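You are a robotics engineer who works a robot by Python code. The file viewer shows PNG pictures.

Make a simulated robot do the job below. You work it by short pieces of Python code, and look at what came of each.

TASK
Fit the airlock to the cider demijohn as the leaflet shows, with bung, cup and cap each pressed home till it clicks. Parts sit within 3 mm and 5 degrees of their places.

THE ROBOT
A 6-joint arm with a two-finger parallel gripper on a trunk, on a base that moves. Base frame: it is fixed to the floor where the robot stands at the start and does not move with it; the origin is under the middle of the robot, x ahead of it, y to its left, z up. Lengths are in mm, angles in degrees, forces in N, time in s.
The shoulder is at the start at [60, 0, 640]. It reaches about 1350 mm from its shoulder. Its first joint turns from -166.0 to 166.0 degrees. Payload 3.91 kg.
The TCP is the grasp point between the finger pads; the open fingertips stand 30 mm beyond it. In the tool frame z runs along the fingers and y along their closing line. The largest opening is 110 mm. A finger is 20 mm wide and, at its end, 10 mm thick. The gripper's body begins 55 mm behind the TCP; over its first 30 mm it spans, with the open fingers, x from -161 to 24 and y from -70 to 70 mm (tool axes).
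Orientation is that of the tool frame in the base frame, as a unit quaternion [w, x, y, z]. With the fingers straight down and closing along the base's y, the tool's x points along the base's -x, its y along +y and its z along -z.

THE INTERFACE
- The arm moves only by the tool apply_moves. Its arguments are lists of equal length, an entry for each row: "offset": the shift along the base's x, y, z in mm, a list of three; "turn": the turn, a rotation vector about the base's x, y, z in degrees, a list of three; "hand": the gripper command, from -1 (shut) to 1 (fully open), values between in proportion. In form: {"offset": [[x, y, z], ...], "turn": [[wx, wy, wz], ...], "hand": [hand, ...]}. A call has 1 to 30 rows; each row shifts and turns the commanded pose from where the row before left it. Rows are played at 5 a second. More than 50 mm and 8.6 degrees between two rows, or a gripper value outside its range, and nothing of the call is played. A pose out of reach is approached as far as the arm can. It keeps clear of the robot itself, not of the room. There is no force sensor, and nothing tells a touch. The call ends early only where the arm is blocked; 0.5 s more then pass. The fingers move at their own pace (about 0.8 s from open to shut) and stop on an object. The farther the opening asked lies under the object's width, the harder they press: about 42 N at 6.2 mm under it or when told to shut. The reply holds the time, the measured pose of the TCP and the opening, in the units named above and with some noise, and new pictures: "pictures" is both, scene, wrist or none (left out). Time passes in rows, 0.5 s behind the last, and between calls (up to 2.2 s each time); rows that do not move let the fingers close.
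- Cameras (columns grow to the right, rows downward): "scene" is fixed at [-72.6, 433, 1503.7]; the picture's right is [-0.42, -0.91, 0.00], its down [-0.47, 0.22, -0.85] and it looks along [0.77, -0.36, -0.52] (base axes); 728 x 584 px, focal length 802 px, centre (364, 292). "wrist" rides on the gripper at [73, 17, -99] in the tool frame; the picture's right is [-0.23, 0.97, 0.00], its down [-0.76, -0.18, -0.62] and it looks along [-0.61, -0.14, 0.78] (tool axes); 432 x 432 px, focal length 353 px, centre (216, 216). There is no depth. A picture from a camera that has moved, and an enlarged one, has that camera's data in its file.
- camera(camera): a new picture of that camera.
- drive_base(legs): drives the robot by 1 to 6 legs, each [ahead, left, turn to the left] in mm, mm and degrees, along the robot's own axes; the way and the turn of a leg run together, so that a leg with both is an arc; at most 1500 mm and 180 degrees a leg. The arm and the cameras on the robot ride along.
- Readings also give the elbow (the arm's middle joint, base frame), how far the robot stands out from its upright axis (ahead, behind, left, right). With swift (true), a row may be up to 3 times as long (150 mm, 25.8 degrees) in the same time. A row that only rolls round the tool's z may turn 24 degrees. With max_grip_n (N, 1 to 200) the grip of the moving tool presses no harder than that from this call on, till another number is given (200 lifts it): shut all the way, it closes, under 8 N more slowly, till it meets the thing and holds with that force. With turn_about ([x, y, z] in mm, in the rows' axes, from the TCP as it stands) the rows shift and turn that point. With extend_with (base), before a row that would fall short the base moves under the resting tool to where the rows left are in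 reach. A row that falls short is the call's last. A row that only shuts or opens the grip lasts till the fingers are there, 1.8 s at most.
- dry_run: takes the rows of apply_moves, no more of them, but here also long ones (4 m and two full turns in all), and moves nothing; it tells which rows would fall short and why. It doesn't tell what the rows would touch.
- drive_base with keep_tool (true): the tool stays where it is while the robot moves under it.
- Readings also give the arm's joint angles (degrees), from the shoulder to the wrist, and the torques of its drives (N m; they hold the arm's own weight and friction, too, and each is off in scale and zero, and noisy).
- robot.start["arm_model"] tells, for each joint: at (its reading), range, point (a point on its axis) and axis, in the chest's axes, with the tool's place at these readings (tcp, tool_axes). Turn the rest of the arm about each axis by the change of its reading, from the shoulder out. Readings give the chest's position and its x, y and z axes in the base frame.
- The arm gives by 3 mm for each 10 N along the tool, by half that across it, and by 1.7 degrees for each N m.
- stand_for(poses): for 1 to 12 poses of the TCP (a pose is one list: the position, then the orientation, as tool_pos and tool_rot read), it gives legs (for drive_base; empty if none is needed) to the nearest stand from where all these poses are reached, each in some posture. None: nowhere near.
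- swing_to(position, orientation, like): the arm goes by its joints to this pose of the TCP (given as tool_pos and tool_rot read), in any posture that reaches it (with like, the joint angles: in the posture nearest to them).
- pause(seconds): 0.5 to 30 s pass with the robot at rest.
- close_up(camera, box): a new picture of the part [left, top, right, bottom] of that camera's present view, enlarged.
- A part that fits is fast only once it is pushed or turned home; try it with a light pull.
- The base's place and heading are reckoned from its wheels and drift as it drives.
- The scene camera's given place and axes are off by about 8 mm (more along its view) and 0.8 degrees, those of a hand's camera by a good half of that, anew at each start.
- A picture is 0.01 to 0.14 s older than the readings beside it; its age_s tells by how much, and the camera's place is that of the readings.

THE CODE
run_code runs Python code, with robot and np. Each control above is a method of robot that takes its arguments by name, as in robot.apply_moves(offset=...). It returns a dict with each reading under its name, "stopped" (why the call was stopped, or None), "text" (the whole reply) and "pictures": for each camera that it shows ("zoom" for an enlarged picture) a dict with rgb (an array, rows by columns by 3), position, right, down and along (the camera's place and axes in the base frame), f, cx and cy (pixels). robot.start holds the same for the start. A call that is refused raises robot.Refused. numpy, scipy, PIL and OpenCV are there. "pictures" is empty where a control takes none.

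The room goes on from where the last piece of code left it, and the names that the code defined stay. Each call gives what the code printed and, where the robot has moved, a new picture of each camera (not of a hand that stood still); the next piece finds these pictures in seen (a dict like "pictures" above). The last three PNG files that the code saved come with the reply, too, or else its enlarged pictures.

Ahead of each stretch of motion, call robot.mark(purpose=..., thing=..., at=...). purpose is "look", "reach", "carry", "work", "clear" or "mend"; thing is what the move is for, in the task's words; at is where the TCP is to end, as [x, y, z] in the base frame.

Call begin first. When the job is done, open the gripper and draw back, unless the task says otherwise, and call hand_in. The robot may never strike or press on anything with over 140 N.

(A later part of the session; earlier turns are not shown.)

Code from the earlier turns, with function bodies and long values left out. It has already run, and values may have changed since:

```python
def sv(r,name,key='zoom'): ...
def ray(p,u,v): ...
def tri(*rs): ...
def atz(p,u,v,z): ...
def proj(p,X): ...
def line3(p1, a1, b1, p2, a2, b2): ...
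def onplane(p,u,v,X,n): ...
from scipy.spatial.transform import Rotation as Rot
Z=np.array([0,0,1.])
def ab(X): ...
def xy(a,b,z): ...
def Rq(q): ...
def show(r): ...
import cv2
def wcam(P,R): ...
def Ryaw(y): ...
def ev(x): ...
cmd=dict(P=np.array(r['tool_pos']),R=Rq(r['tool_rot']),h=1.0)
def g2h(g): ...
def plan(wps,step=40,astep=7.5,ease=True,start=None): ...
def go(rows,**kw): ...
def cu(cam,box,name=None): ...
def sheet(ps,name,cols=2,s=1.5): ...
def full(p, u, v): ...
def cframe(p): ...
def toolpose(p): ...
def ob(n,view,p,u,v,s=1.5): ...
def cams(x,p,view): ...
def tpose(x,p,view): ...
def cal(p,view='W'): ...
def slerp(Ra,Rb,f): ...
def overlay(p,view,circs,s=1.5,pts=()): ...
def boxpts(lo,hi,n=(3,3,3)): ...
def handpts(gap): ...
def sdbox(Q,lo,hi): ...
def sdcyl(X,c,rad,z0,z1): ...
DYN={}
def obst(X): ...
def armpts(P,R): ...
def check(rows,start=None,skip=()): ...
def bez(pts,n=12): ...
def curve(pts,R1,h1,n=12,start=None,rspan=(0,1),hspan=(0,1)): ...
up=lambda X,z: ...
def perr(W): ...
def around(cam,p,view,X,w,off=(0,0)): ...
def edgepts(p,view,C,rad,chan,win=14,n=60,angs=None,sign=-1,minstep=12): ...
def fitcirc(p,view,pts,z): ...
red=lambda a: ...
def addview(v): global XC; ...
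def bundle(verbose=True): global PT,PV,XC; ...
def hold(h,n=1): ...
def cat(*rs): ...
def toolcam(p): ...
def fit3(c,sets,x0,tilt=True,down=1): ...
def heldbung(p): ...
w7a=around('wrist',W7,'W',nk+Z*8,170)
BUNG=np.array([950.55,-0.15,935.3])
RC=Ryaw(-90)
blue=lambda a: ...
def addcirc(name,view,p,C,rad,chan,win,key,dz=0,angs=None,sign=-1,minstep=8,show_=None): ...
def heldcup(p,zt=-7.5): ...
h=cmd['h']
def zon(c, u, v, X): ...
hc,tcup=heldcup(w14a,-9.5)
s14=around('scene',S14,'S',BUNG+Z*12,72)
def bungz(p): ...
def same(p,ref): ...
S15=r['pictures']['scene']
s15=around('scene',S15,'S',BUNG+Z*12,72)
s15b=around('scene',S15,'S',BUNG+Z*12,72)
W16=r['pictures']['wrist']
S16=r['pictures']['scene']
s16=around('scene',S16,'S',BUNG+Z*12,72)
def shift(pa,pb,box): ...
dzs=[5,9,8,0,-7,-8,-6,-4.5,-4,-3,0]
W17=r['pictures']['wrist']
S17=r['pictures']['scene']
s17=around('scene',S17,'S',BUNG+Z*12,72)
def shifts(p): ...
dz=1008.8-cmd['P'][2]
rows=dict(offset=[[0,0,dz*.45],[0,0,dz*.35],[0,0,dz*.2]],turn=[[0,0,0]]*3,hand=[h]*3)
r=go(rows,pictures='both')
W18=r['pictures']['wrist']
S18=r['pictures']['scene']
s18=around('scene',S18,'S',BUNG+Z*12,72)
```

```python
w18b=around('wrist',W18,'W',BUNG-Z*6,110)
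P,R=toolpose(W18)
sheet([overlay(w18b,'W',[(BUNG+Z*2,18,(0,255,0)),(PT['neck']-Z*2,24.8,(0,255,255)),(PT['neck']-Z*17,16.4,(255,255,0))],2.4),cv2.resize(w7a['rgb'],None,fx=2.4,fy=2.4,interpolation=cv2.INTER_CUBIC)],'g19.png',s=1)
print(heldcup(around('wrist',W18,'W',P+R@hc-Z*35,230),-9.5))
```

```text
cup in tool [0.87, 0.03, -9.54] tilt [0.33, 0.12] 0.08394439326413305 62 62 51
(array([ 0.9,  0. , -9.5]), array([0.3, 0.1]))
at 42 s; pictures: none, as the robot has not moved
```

View /workdir/runs/start0/g19.png

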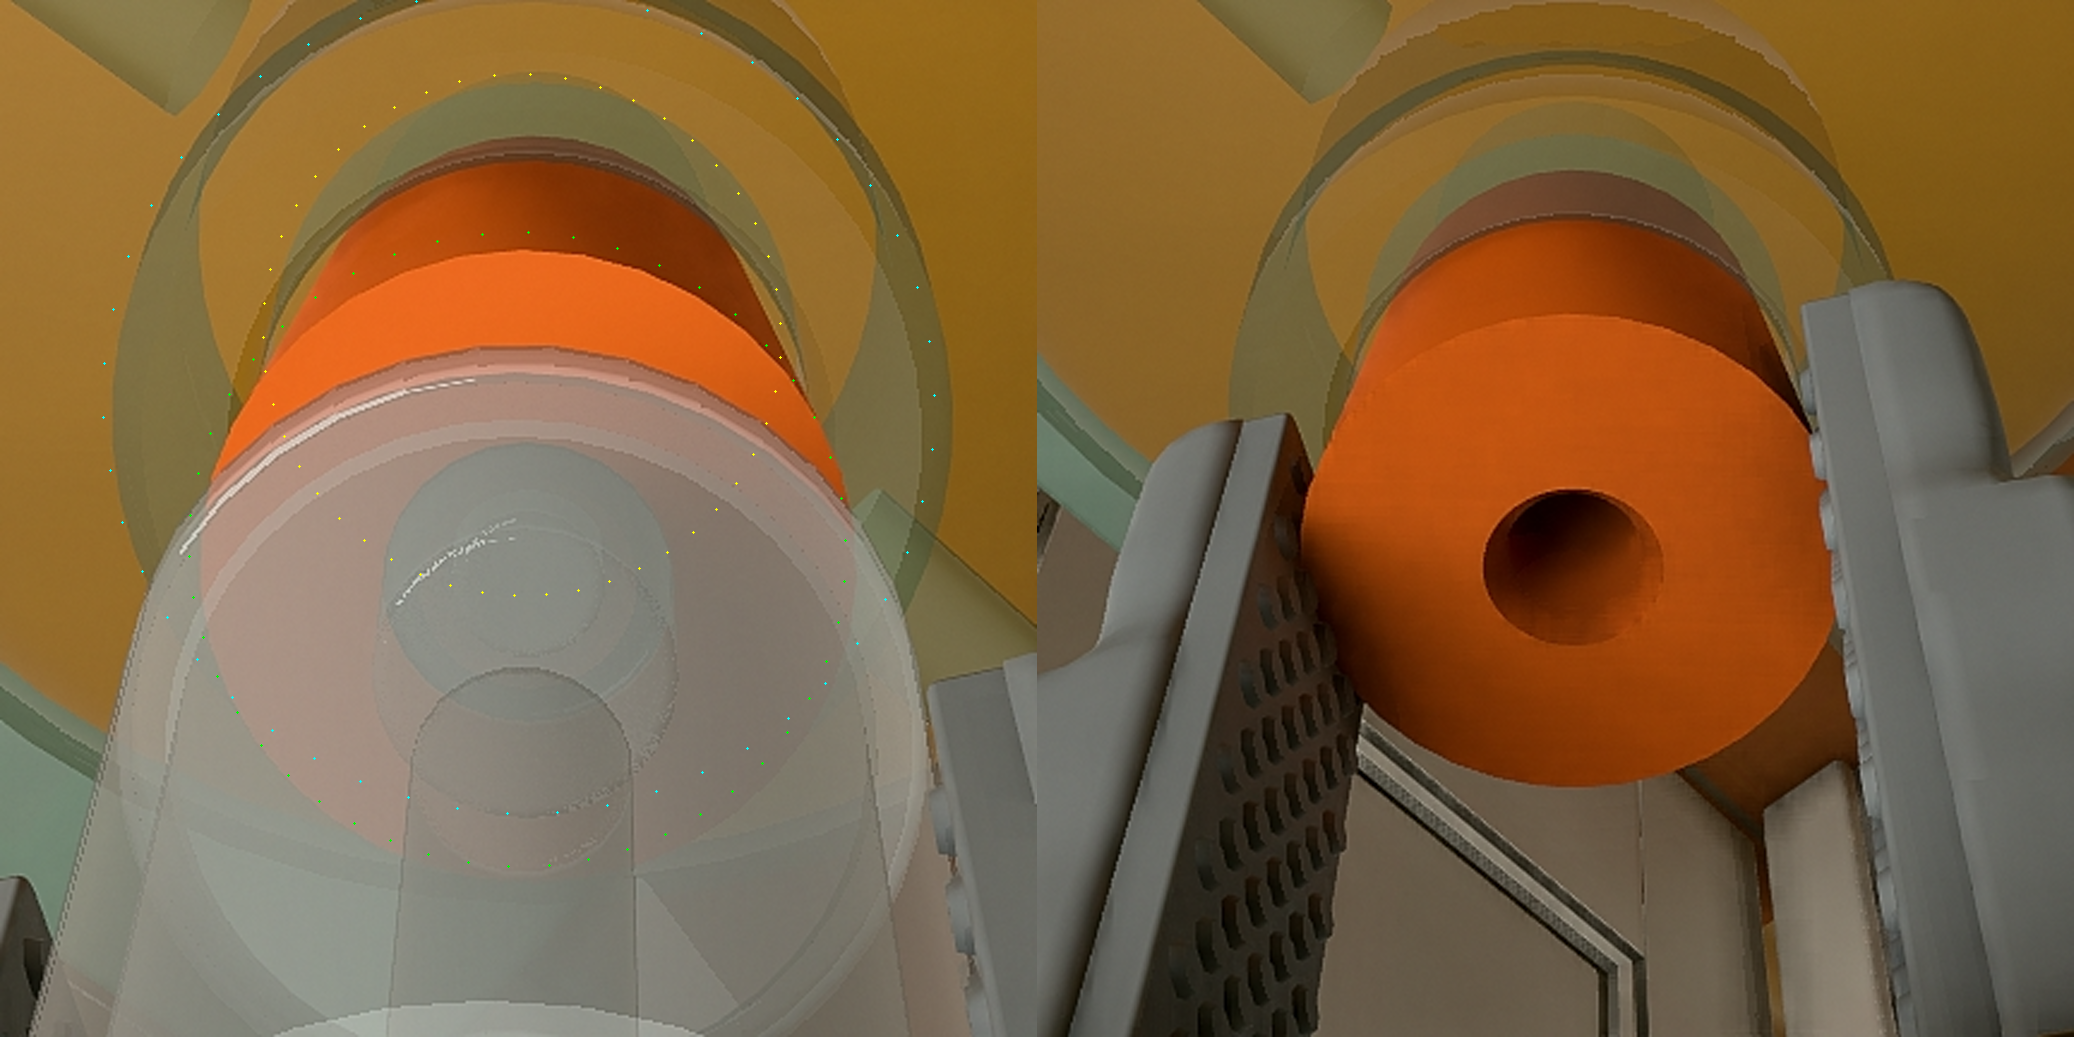

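```python
robot.mark(purpose='mend',thing='bung',at=[950.2,-1.2,1007.6])
dzs=[6,15,18,11,0,0,-11,-15,-11,-6,-4]
rows=dict(offset=[[0.3 if i==6 else 0,0.1 if i==6 else 0,d] for i,d in enumerate(dzs)],turn=[[0,0,0]]*len(dzs),hand=[h]*len(dzs))
r=go(rows,pictures='both');show(r)
W19=r['pictures']['wrist'];S19=r['pictures']['scene'];perr(W19);print(cmd['P'])
s19=around('scene',S19,'S',BUNG+Z*12,72);shifts(s19)
w19b=around('wrist',W19,'W',BUNG-Z*6,110)
sheet([cv2.resize(w19b['rgb'],None,fx=2,fy=2,interpolation=cv2.INTER_CUBIC),cv2.resize(s19['rgb'],None,fx=1.5,fy=1.5,interpolation=cv2.INTER_CUBIC)],'g20.png',s=1)
```

```text
stopped None
time 44.9
tool_pos [949.2, -2.1, 1013.0]
tool_rot [-0.001, 0.706, 0.708, 0.0]
finger_gap 38.7
joint angles [49.5, 28.6, 0.0, 57.2, 0.1, 93.9, 80.4]
joint torques [0.77, -50.26, 0.56, -22.03, -0.56, -0.02, 0.21]
elbow [409.2, 86.2, 1137.8]
robot x, y, heading [41.8, 105.7, 39.8]
cam-derived [ 950.1   -1.8 1013.2] err [-1.4  0.4  1.4] [0.09, -0.08, 0.07] | read err [-2.3  0.1  1.2] [0.08, 0.08, 0.16]
[ 951.5   -2.2 1011.8]
finger (6.97, 3, 0.95) cup (6.83, 3, 0.93) bung (6.72, 3, 1.0)
at 45 s; pictures: scene, wrist
```

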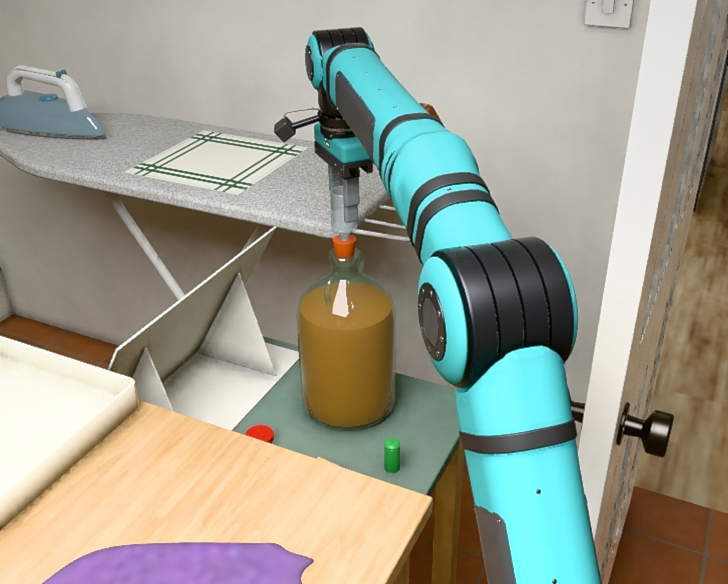

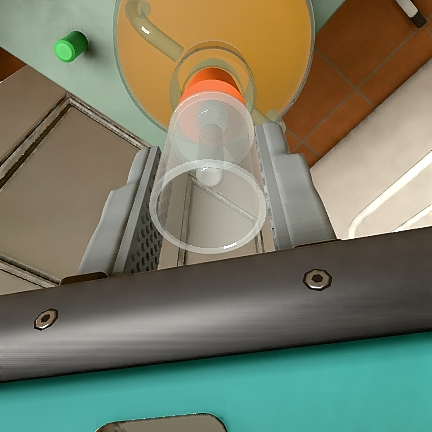

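View /workdir/runs/start0/g20.png

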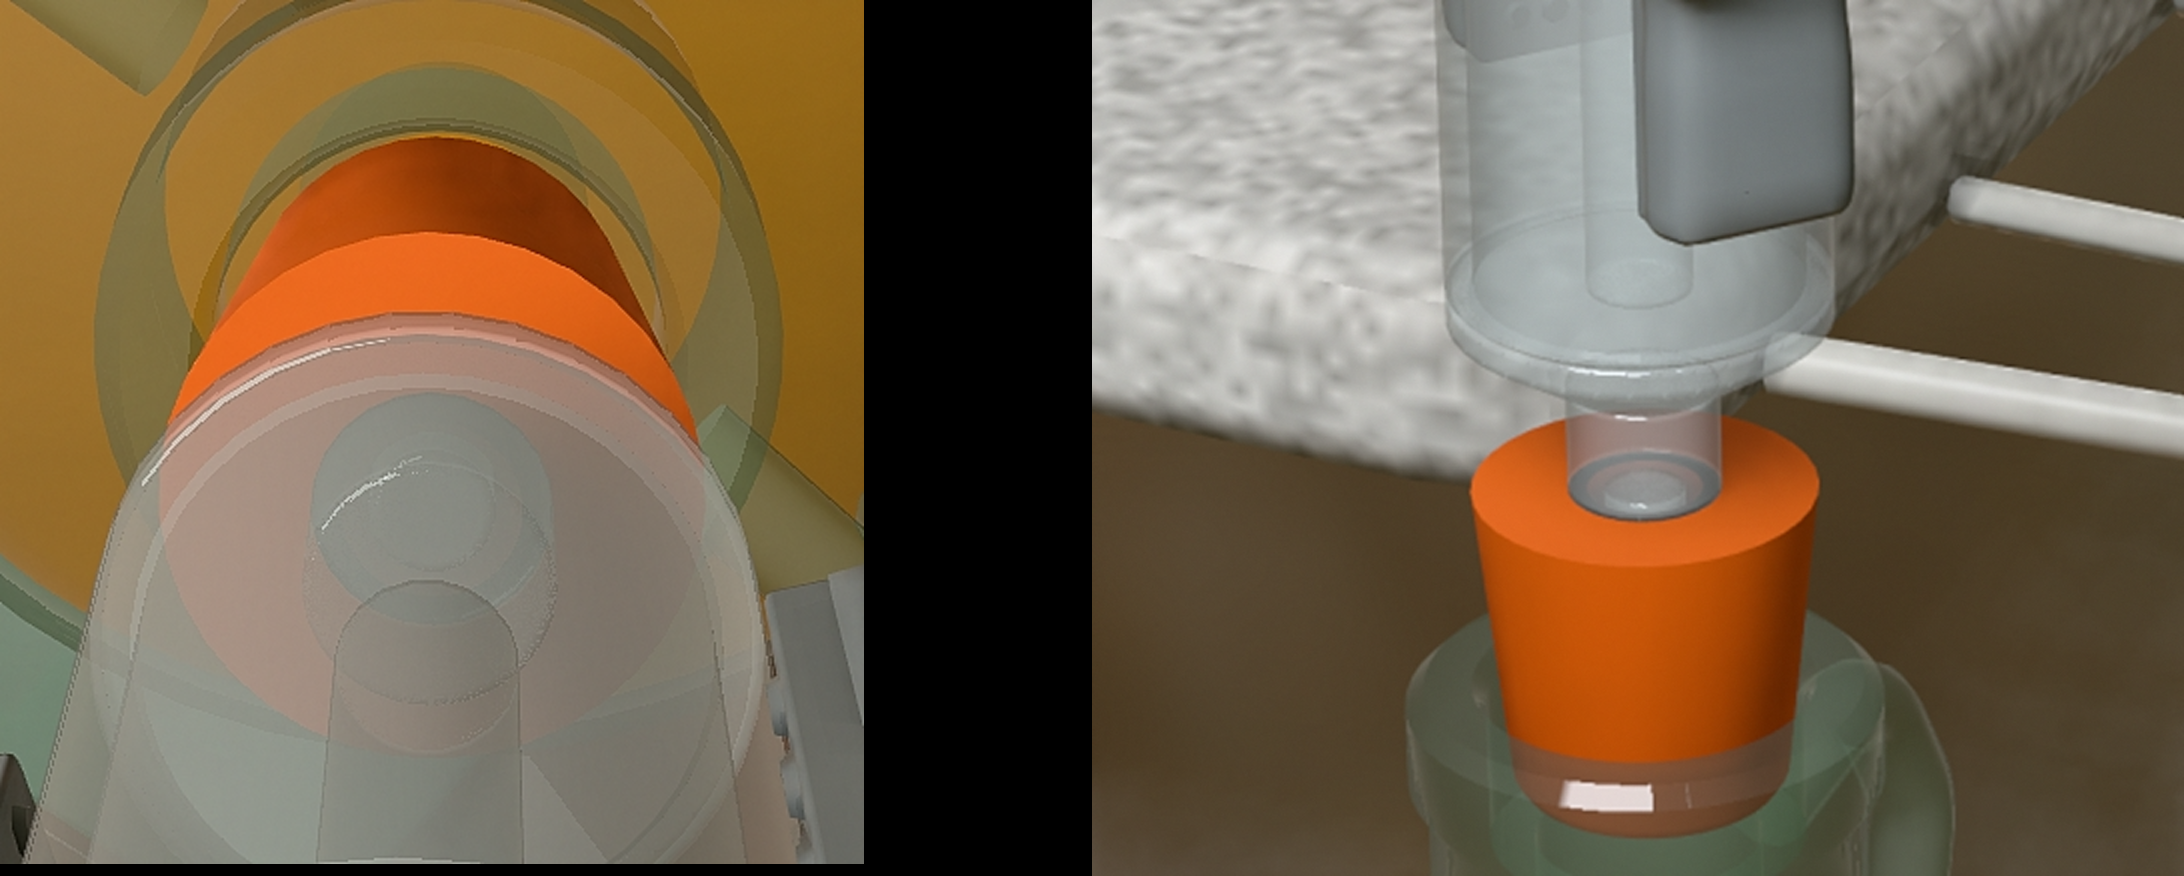

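```python
def step(offs,tag=None):
    global r
    r=go(dict(offset=[list(map(float,o)) for o in offs],turn=[[0,0,0]]*len(offs),hand=[cmd['h']]*len(offs)),pictures='both')
    print(r['time'],'cmd',cmd['P'],'tool',r['tool_pos'],r['joint angles'],r['joint torques'],r['finger_gap'])
    p=around('scene',r['pictures']['scene'],'S',BUNG+Z*12,72);print('  ',bungz(p),end=' ');shifts(p);return p
s20=step([(0.4,0.5,-2.5),(0,0,-2.5),(0,0,-2.2),(0,0,-2),(0,0,-2)])
s21=step([(0,0,-2)]*4+[(0,0,0)])
sheet([s20,s21],'g21.png',s=1.3)
```

```text
46.2 cmd [ 951.9   -1.7 1000.6] tool [950.1, -2.3, 1006.9] [49.5, 28.5, 0.0, 58.2, 0.1, 92.8, 80.4] [2.52, -39.46, -0.09, -14.86, -0.62, 0.2, 0.09] 38.7
   ([-0.01, 935.14], 39, 0.033) finger (-0.12, -1, 0.99) cup (-0.01, -2, 1.0) bung (-0.01, -2, 1.0)
47.5 cmd [951.9  -1.7 992.6] tool [949.6, -2.1, 1006.9] [49.4, 28.5, 0.0, 58.4, 0.0, 92.5, 80.5] [0.58, -25.77, 0.18, -3.53, -0.56, 0.75, 0.07] 38.7
   ([0.05, 934.95], 39, 0.029) finger (-0.51, -1, 1.0) cup (-0.25, -2, 0.98) bung (-0.19, -2, 1.0)
at 47 s; pictures: scene, wrist, g21.png
```

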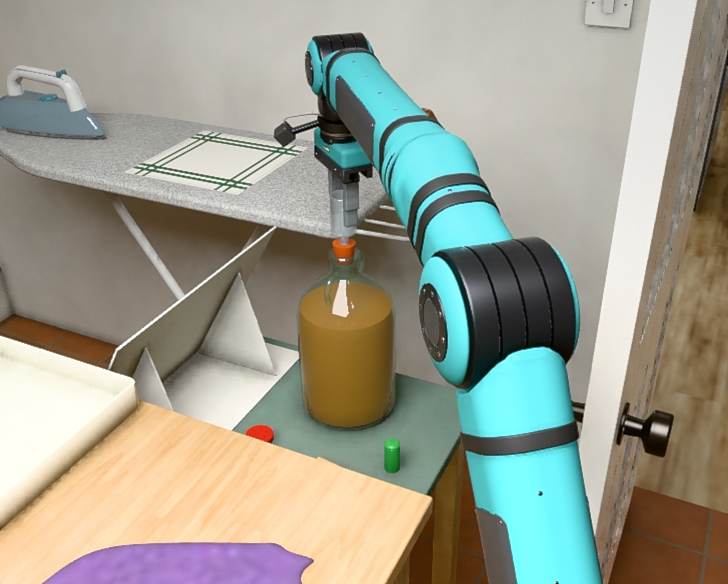

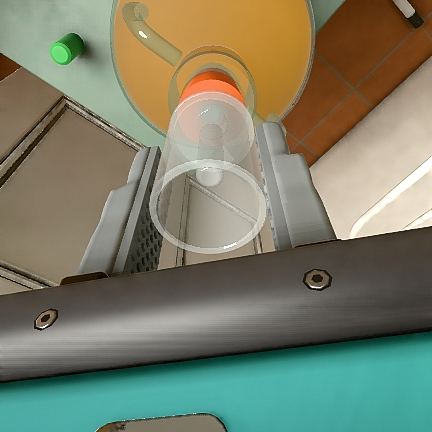

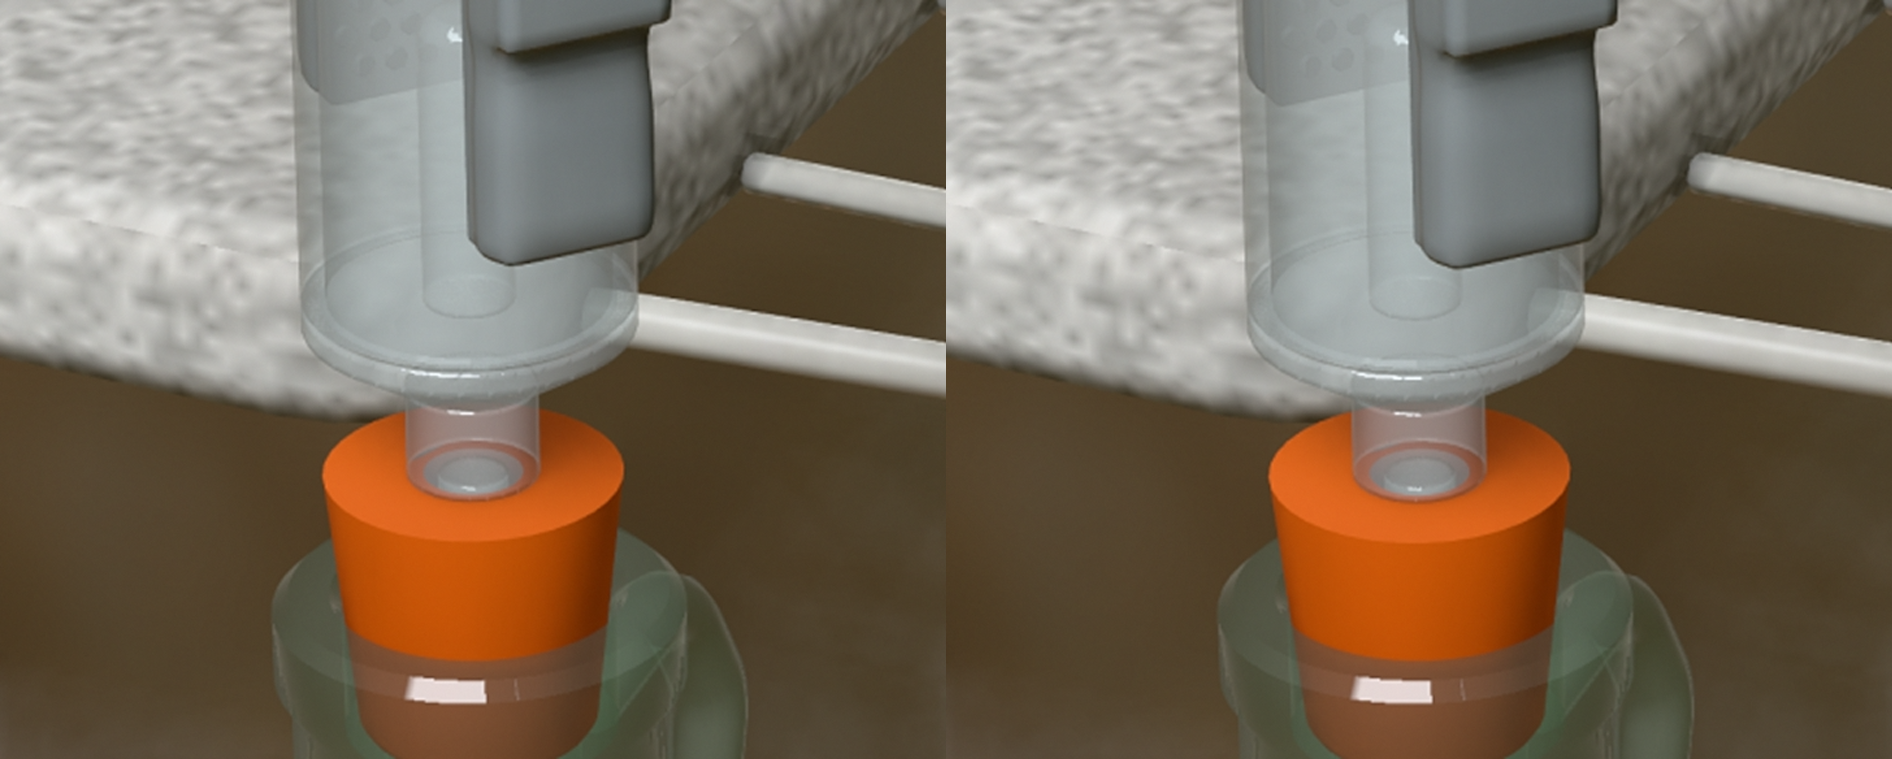

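```python
robot.mark(purpose='work',thing='bung',at=[950.0,-1.2,1007.6])
dz=1008.4-cmd['P'][2]
s22=step([(0,0,dz*f) for f in (.3,.25,.2,.15,.1)])
sheet([s21,s22],'g22.png',s=1.3)
```

```text
49.0 cmd [ 951.9   -1.7 1008.4] tool [950.8, -1.8, 1009.1] [49.5, 28.8, 0.0, 57.4, 0.1, 93.6, 80.5] [1.85, -48.54, 0.51, -23.24, -0.64, -0.15, 0.05] 38.7
   ([0.58, 933.08], 9, 0.151) finger (3.08, -2, 0.98) cup (2.97, -1, 0.94) bung (2.93, -1, 1.0)
at 49 s; pictures: scene, wrist, g22.png
```

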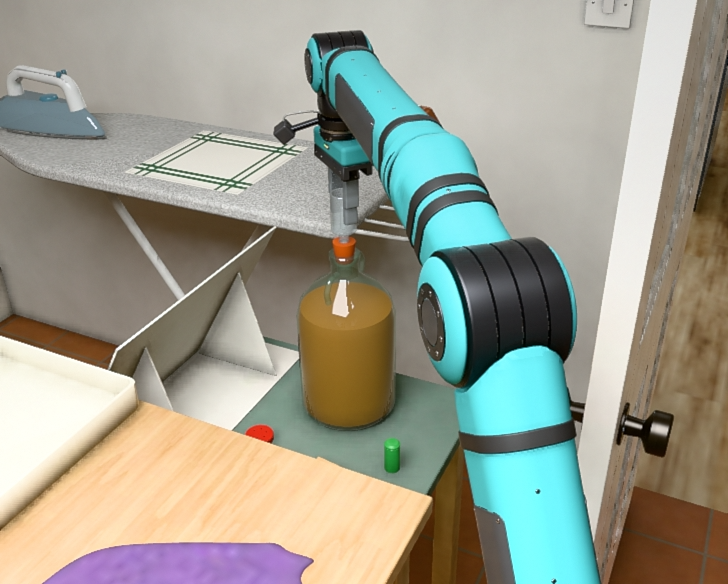

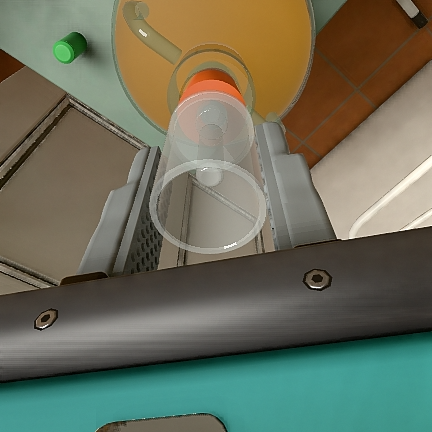

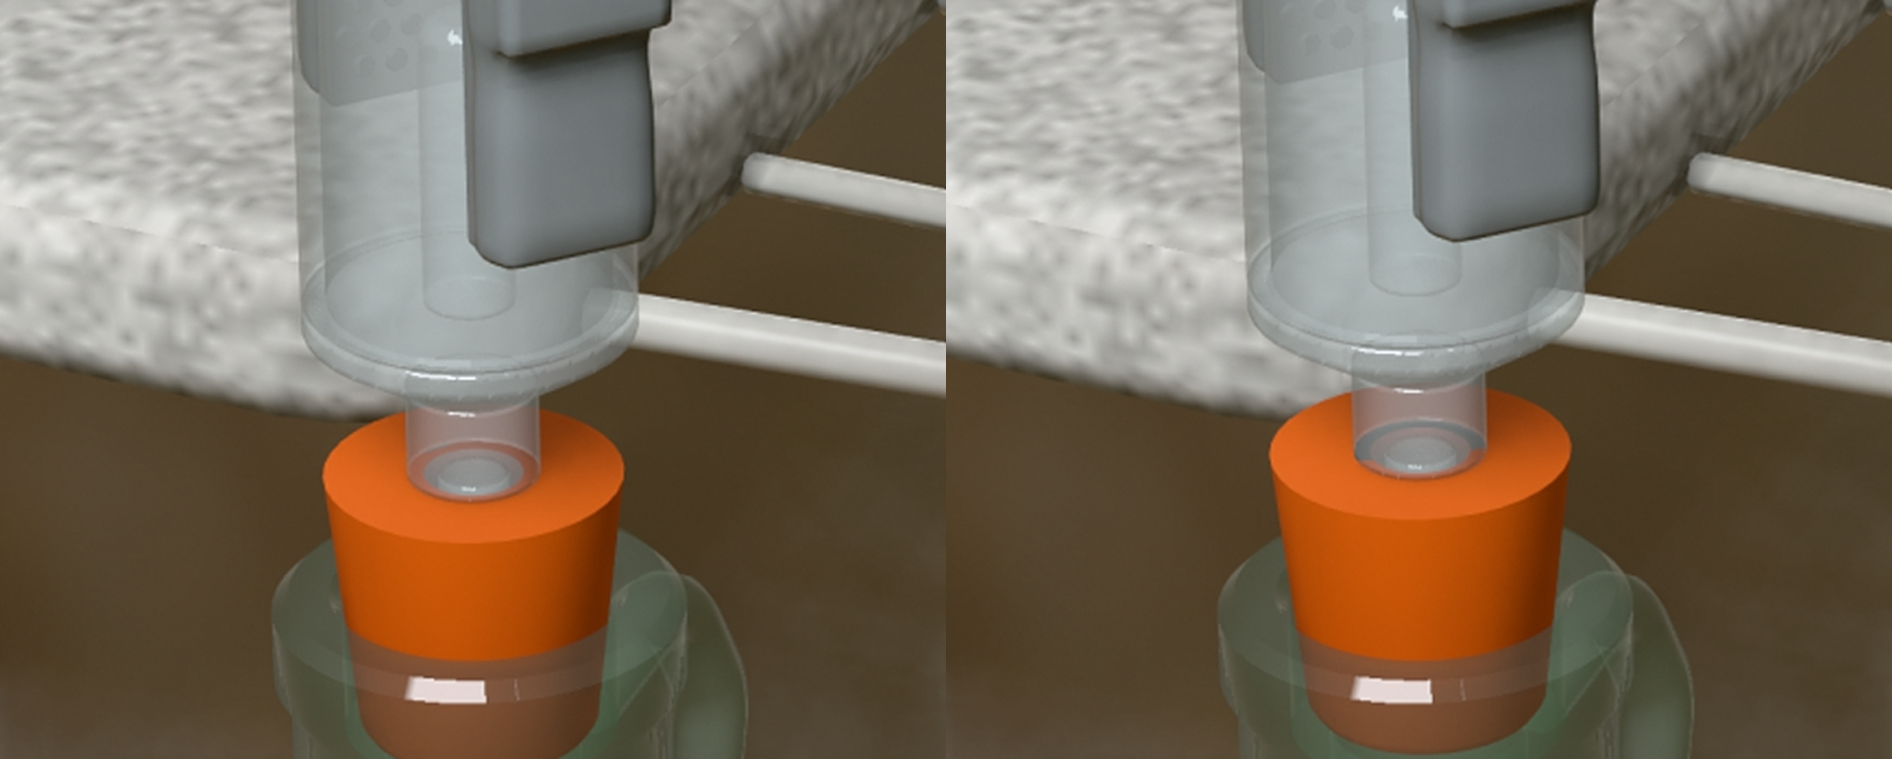

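```python
BUNG=np.array([950.45,-0.3,935.25])
TH=68
RS=Rot.from_rotvec([-np.radians(TH),0,0])*RC
print('tool z',RS.apply([0,0,100]),'tool x',RS.apply([100,0,0]))
PS=BUNG-RS.apply([-1,0,24]);print(PS)
DYN['cupon']=(BUNG,20,954,1017)
st=dict(P=np.array([950.0,-1.4,1007.0]),R=RC,h=g2h(56))
wps=curve([st['P'],st['P']+[0,14,-20],PS+[0,0,3]],RS,g2h(56),n=10,start=st)
rows=plan(wps,step=30,astep=7.5,start=st);check(rows,start=st,skip=('bung',))
print(robot.dry_run(**rows)['text'])
```

```text
tool z [  0.  -92.7 -37.5] tool x [ -0.   37.5 -92.7]
[950.5  22.3 943.3]
11 rows; reach 1043 [((5.6, 10), ('fing', 'jar')), ((7.6, 2), ('fing', 'cupon')), ((19.8, 6), ('body', 'cupon')), ((20.6, 7), ('box', 'cupon')), ((42.9, 10), ('cam', 'leaf')), ((49.8, 10), ('body', 'jar')), ((60.6, 0), ('elbow', 'door'))]
every row is in reach
at 49 s; pictures: scene, wrist
```

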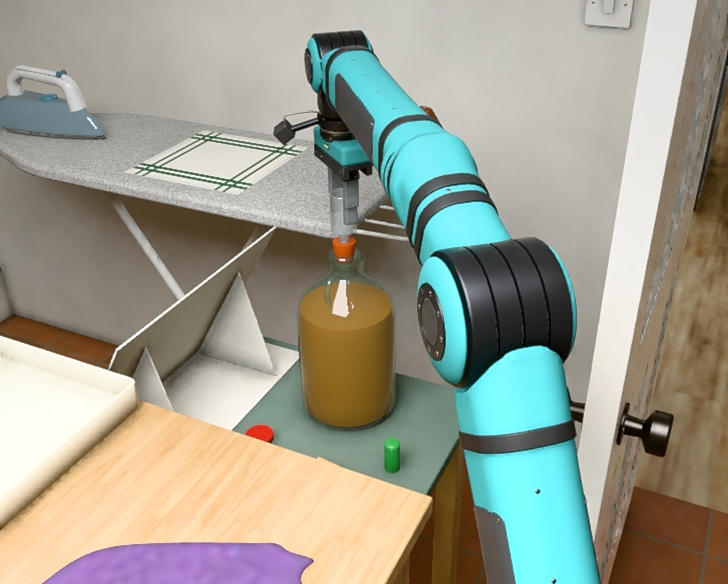

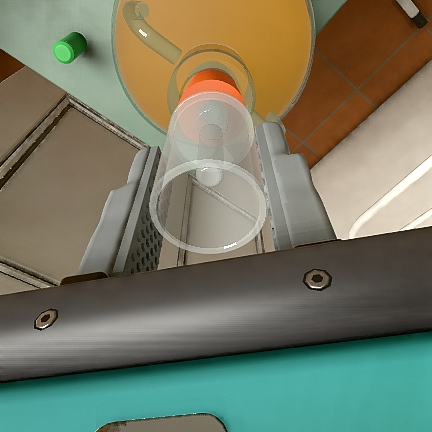

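```python
robot.mark(purpose='mend',thing='bung',at=[float(x) for x in PS])
h3=g2h(70)
r=go(dict(offset=[[0,0,-1.7],[0,0,-1.5],[0,0,0],[0,0,0]],turn=[[0,0,0]]*4,hand=[h,h,h,h3]),pictures='both');show(r)
W23=r['pictures']['wrist'];S23=r['pictures']['scene'];perr(W23)
s23=around('scene',S23,'S',np.array([950.55,-0.15,935.3])+Z*12,72);print(bungz(s23));shifts(s23)
s23b=around('scene',S23,'S',BUNG+Z*35,121);sheet([s23b],'g23.png',cols=1,s=1.2)
```

```text
stopped None
time 50.2
tool_pos [951.1, -1.3, 1006.5]
tool_rot [0.0, 0.706, 0.708, 0.002]
finger_gap 69.6
joint angles [49.5, 28.6, 0.0, 58.0, 0.3, 93.0, 80.4]
joint torques [1.43, -49.52, 0.43, -22.06, -0.61, 0.12, 0.02]
elbow [407.1, 88.1, 1136.8]
robot x, y, heading [41.8, 105.7, 39.8]
cam-derived [ 952.3   -1.1 1005.8] err [0.4 0.6 0.6] [0.19, -0.13, 0.08] | read err [-0.8  0.4  1.3] [0.16, -0.16, 0.16]
([-0.14, 936.5], 39, 0.045)
finger (-2.53, -11, 0.65) cup (1.41, -1, 0.98) bung (1.38, -1, 1.0)
at 50 s; pictures: scene, wrist, g23.png
```

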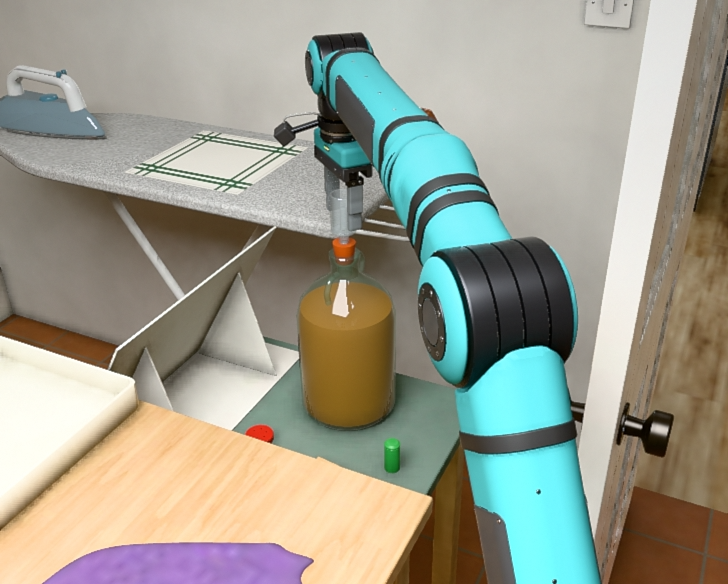

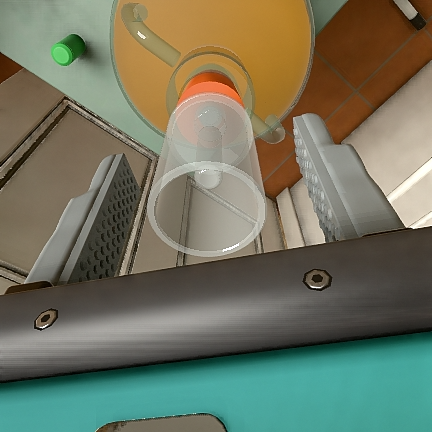

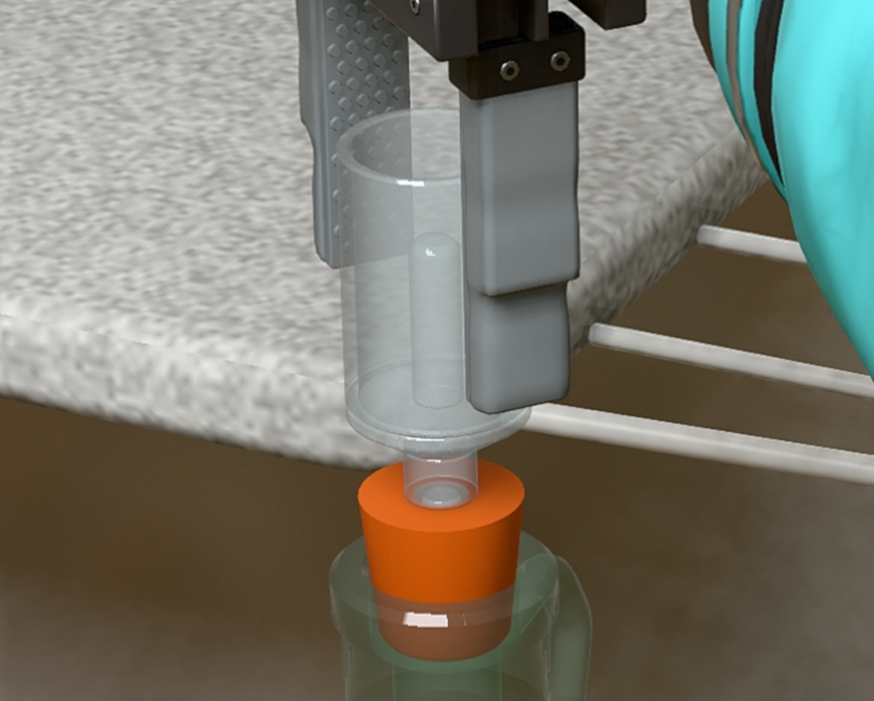

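```python
cmd['P']=cmd['P']+np.array([-0.8,0.2,1.0])
PS=BUNG+[0,0,1.3]-RS.apply([-1,0,24])
wps=curve([cmd['P'],cmd['P']+[0,14,-20],PS+[0,0,3]],RS,h3,n=10)
wps[-1]=(wps[-1][0],wps[-1][1],g2h(58));wps[-2]=(wps[-2][0],wps[-2][1],g2h(64))
rows=plan(wps,step=30,astep=7);check(rows,skip=('bung',))
r=go(rows,pictures='both');show(r)
W24=r['pictures']['wrist'];S24=r['pictures']['scene'];perr(W24)
Bp=BUNG+[0,0,1.3]
w24=around('wrist',W24,'W',Bp,220);s24=around('scene',S24,'S',Bp+Z*5,100)
cs=[(Bp,18,(0,255,0)),(PT['neck']-Z*2,24.8,(0,255,255))]
sheet([overlay(w24,'W',cs,2),overlay(s24,'S',cs,1.5)],'g24.png',s=1)
```

```text
11 rows; reach 1043 [((7.3, 10), ('fing', 'jar')), ((9.7, 10), ('fing', 'cupon')), ((19.7, 6), ('body', 'cupon')), ((20.8, 7), ('box', 'cupon')), ((43.4, 10), ('cam', 'leaf')), ((51.1, 10), ('body', 'jar')), ((60.2, 0), ('elbow', 'door'))]
stopped None
time 53.0
tool_pos [950.7, 24.1, 946.3]
tool_rot [0.394, 0.586, 0.588, -0.394]
finger_gap 57.9
joint angles [35.2, 28.2, 0.0, 78.4, -67.4, 87.7, 107.3]
joint torques [1.74, -47.48, -0.18, -22.55, -1.52, 0.27, -0.04]
elbow [410.7, 168.8, 1143.0]
robot x, y, heading [41.8, 105.7, 39.8]
cam-derived [950.   23.8 946.5] err [-0.5  1.4 -1.1] [0.28, 0.01, 0.19] | read err [ 0.2  1.8 -1.3] [0.26, 0.09, 0.13]
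at 53 s; pictures: scene, wrist
```

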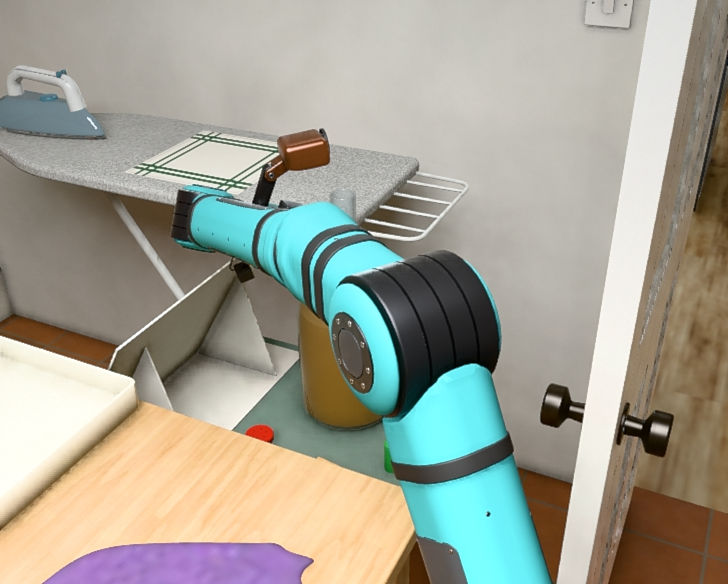

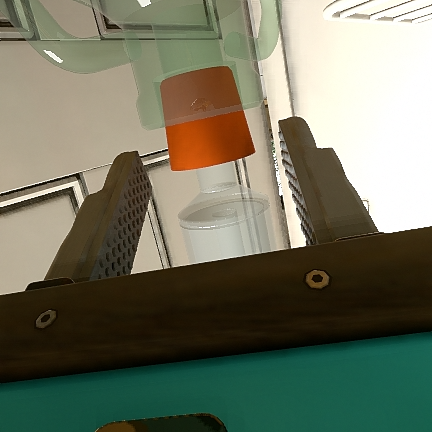

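View /workdir/runs/start0/g24.png

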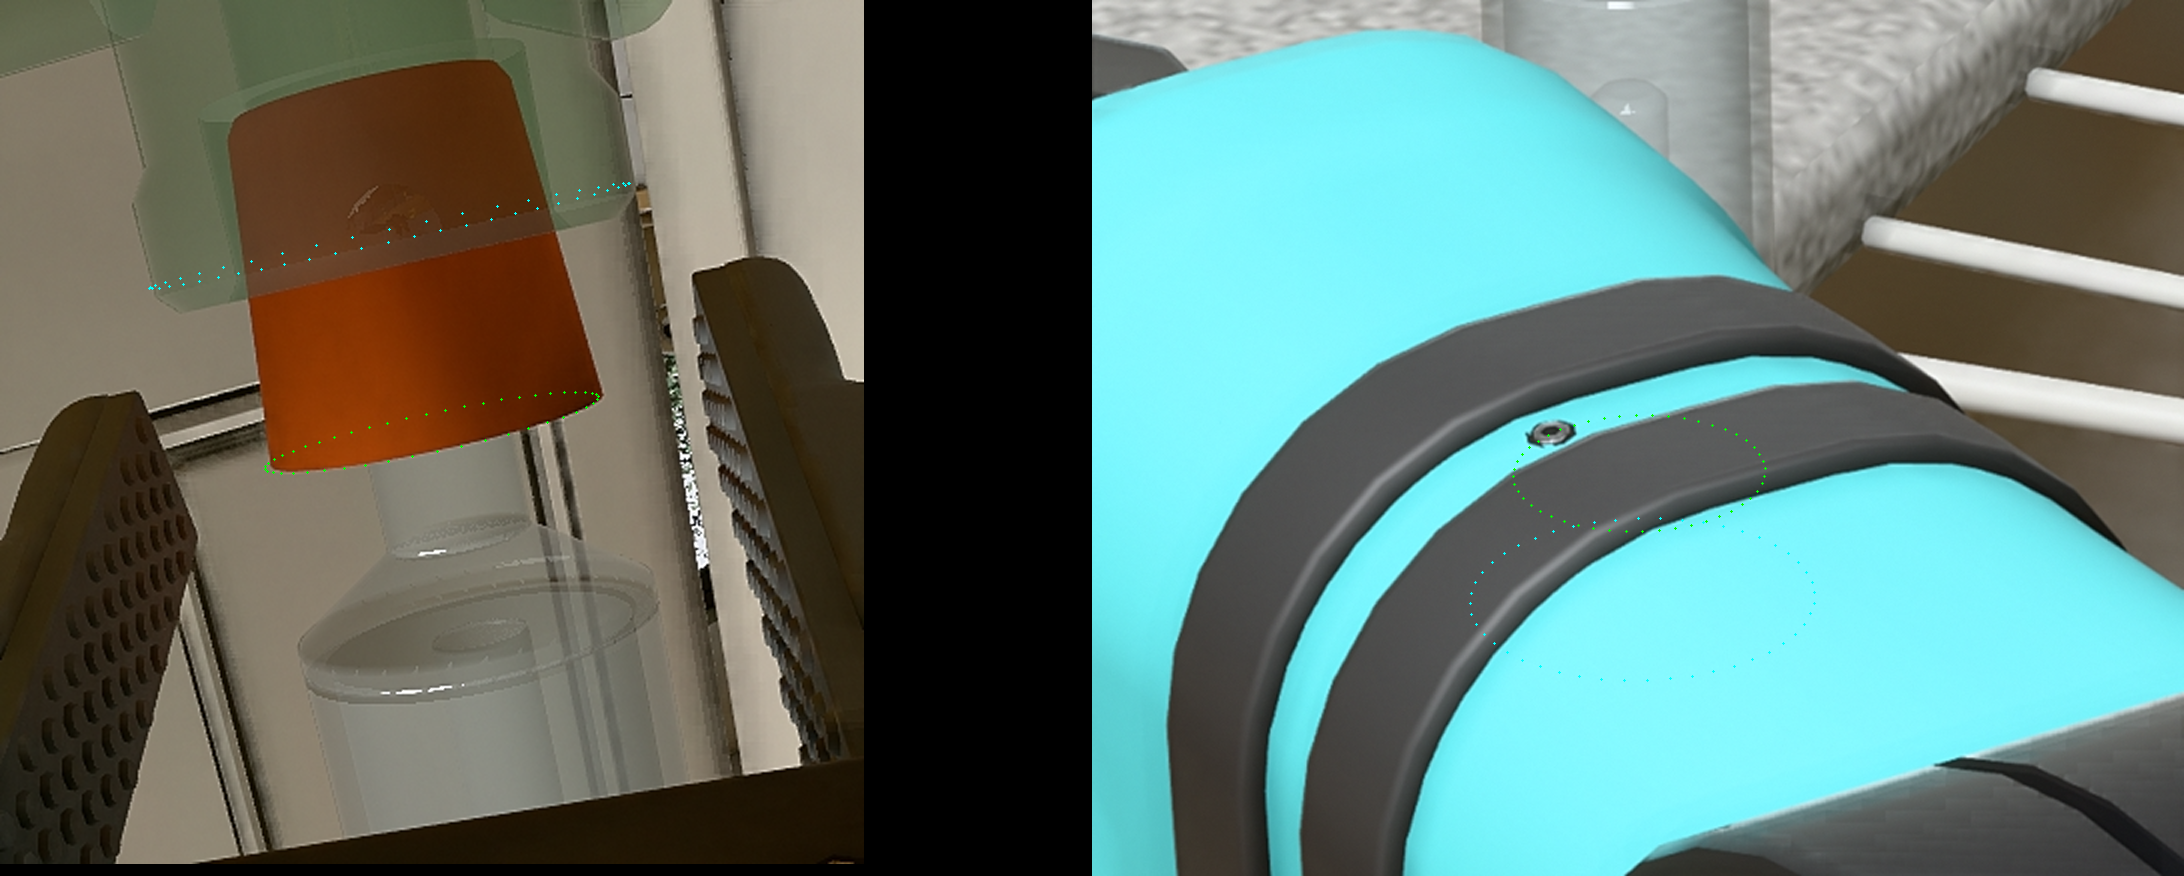

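```python
cmd['P']=np.array([950.2,23.9,946.5])
d=PS+[0.1,0,0]-cmd['P'];print(d)
r=go(dict(offset=[d.tolist(),[0,0,0],[0,0,0]],turn=[[-.2,0,-.1],[0,0,0],[0,0,0]],hand=[g2h(48),g2h(48),g2h(28)]),pictures='both');show(r)
cmd['R']=RS
W25=r['pictures']['wrist'];S25=r['pictures']['scene'];perr(W25)
BOX=[130,30,300,200]
w25=cu('wrist',BOX);sheet([w25],'g25.png',cols=1,s=2.4)
```

```text
[ 0.4 -1.6 -1.9]
stopped None
time 54.3
tool_pos [949.0, 22.6, 945.8]
tool_rot [0.397, 0.585, 0.586, -0.396]
finger_gap 34.7
joint angles [35.3, 28.2, 0.0, 78.6, -68.0, 87.7, 107.5]
joint torques [1.93, -47.3, -0.31, -19.86, -1.5, 0.35, 0.07]
elbow [407.1, 167.7, 1140.3]
robot x, y, heading [41.8, 105.7, 39.8]
cam-derived [950.   22.1 945.2] err [-0.6 -0.2  0.6] [-0.35, 0.02, 0.17] | read err [-1.6  0.3  1.2] [-0.21, -0.02, 0.11]
at 54 s; pictures: scene, wrist, g25.png
```

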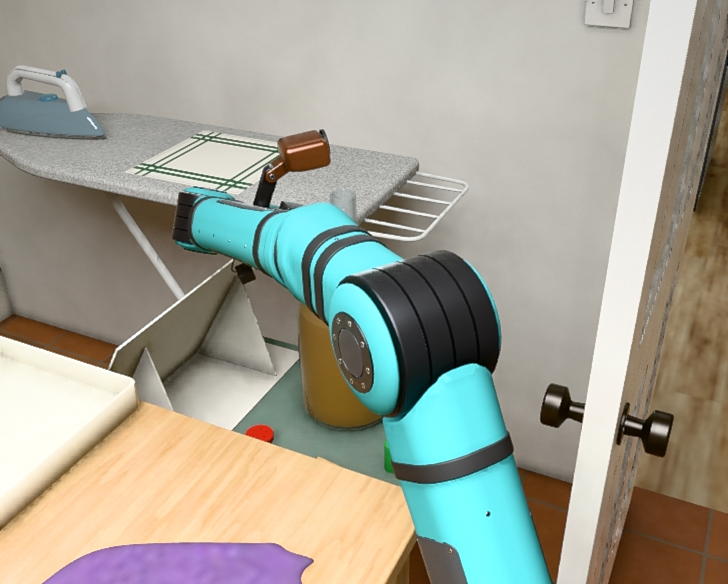

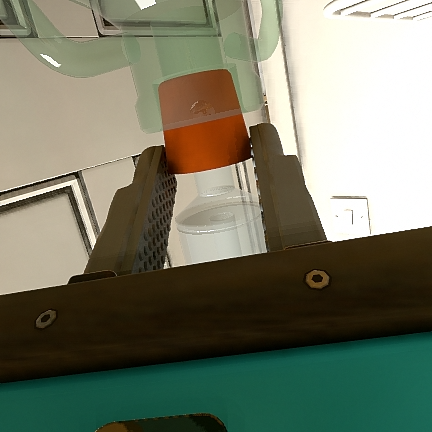

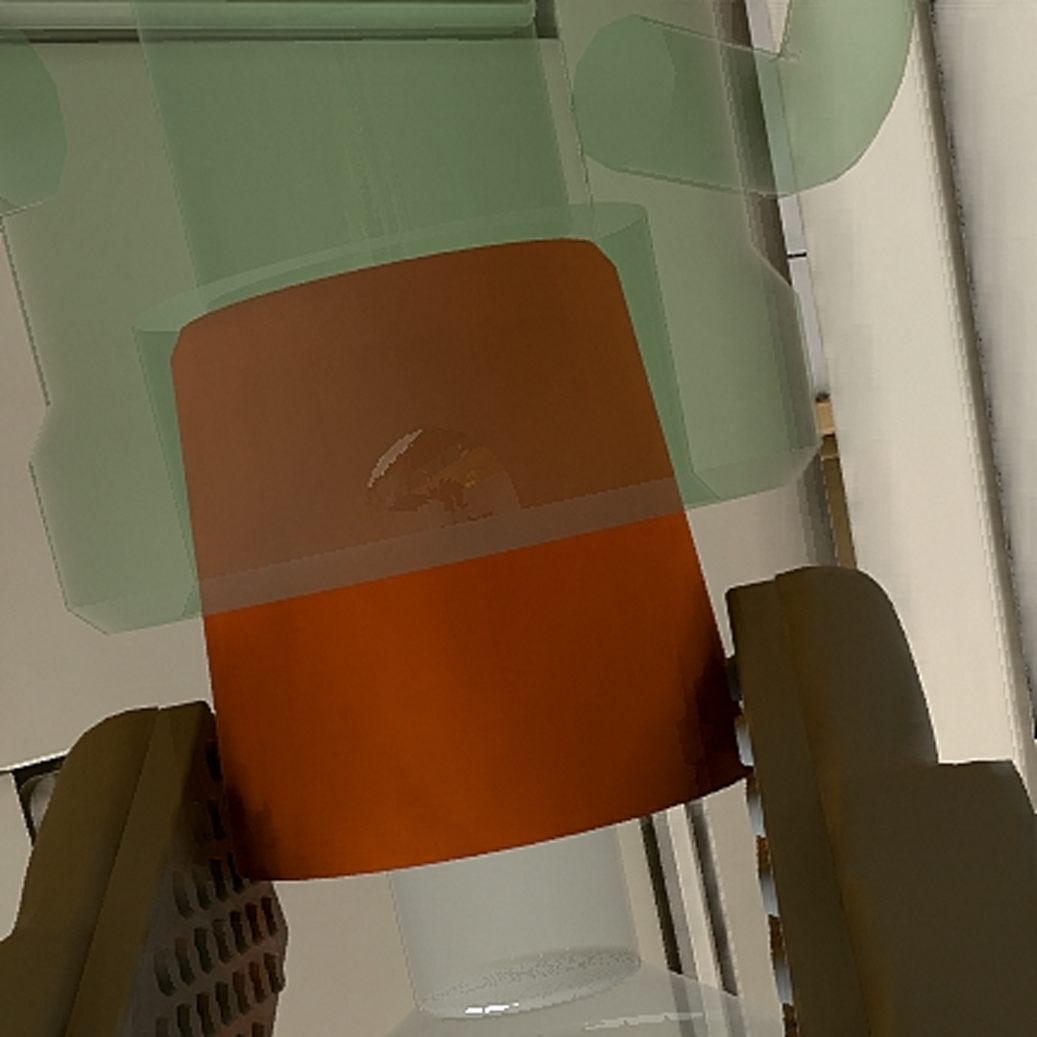

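```python
robot.mark(purpose='work',thing='bung',at=[float(PS[0]),float(PS[1]),float(PS[2]-1.4)])
def step2(offs):
    global r
    r=go(dict(offset=[list(map(float,o)) for o in offs],turn=[[0,0,0]]*len(offs),hand=[cmd['h']]*len(offs)),pictures='both')
    print(r['time'],'cmd',cmd['P'],'tool',r['tool_pos'],toolpose(r['pictures']['wrist'])[0],r['joint angles'],r['joint torques'],r['finger_gap'])
    return cu('wrist',BOX)
w26=step2([(0,0,-2),(0,-.3,-2),(0,-.3,-2),(0,-.3,-2),(0,0,0)])
sheet([w25,w26],'g26.png',s=2.2)
```

```text
55.3 cmd [950.6  21.4 936.6] tool [951.4, 22.0, 945.1] [950.6  22.9 944.2] [35.3, 28.5, 0.0, 78.6, -68.4, 87.9, 107.6] [2.63, -33.84, 0.51, -10.72, 1.91, 0.13, 0.36] 34.7
at 55 s; pictures: scene, wrist, g26.png
```

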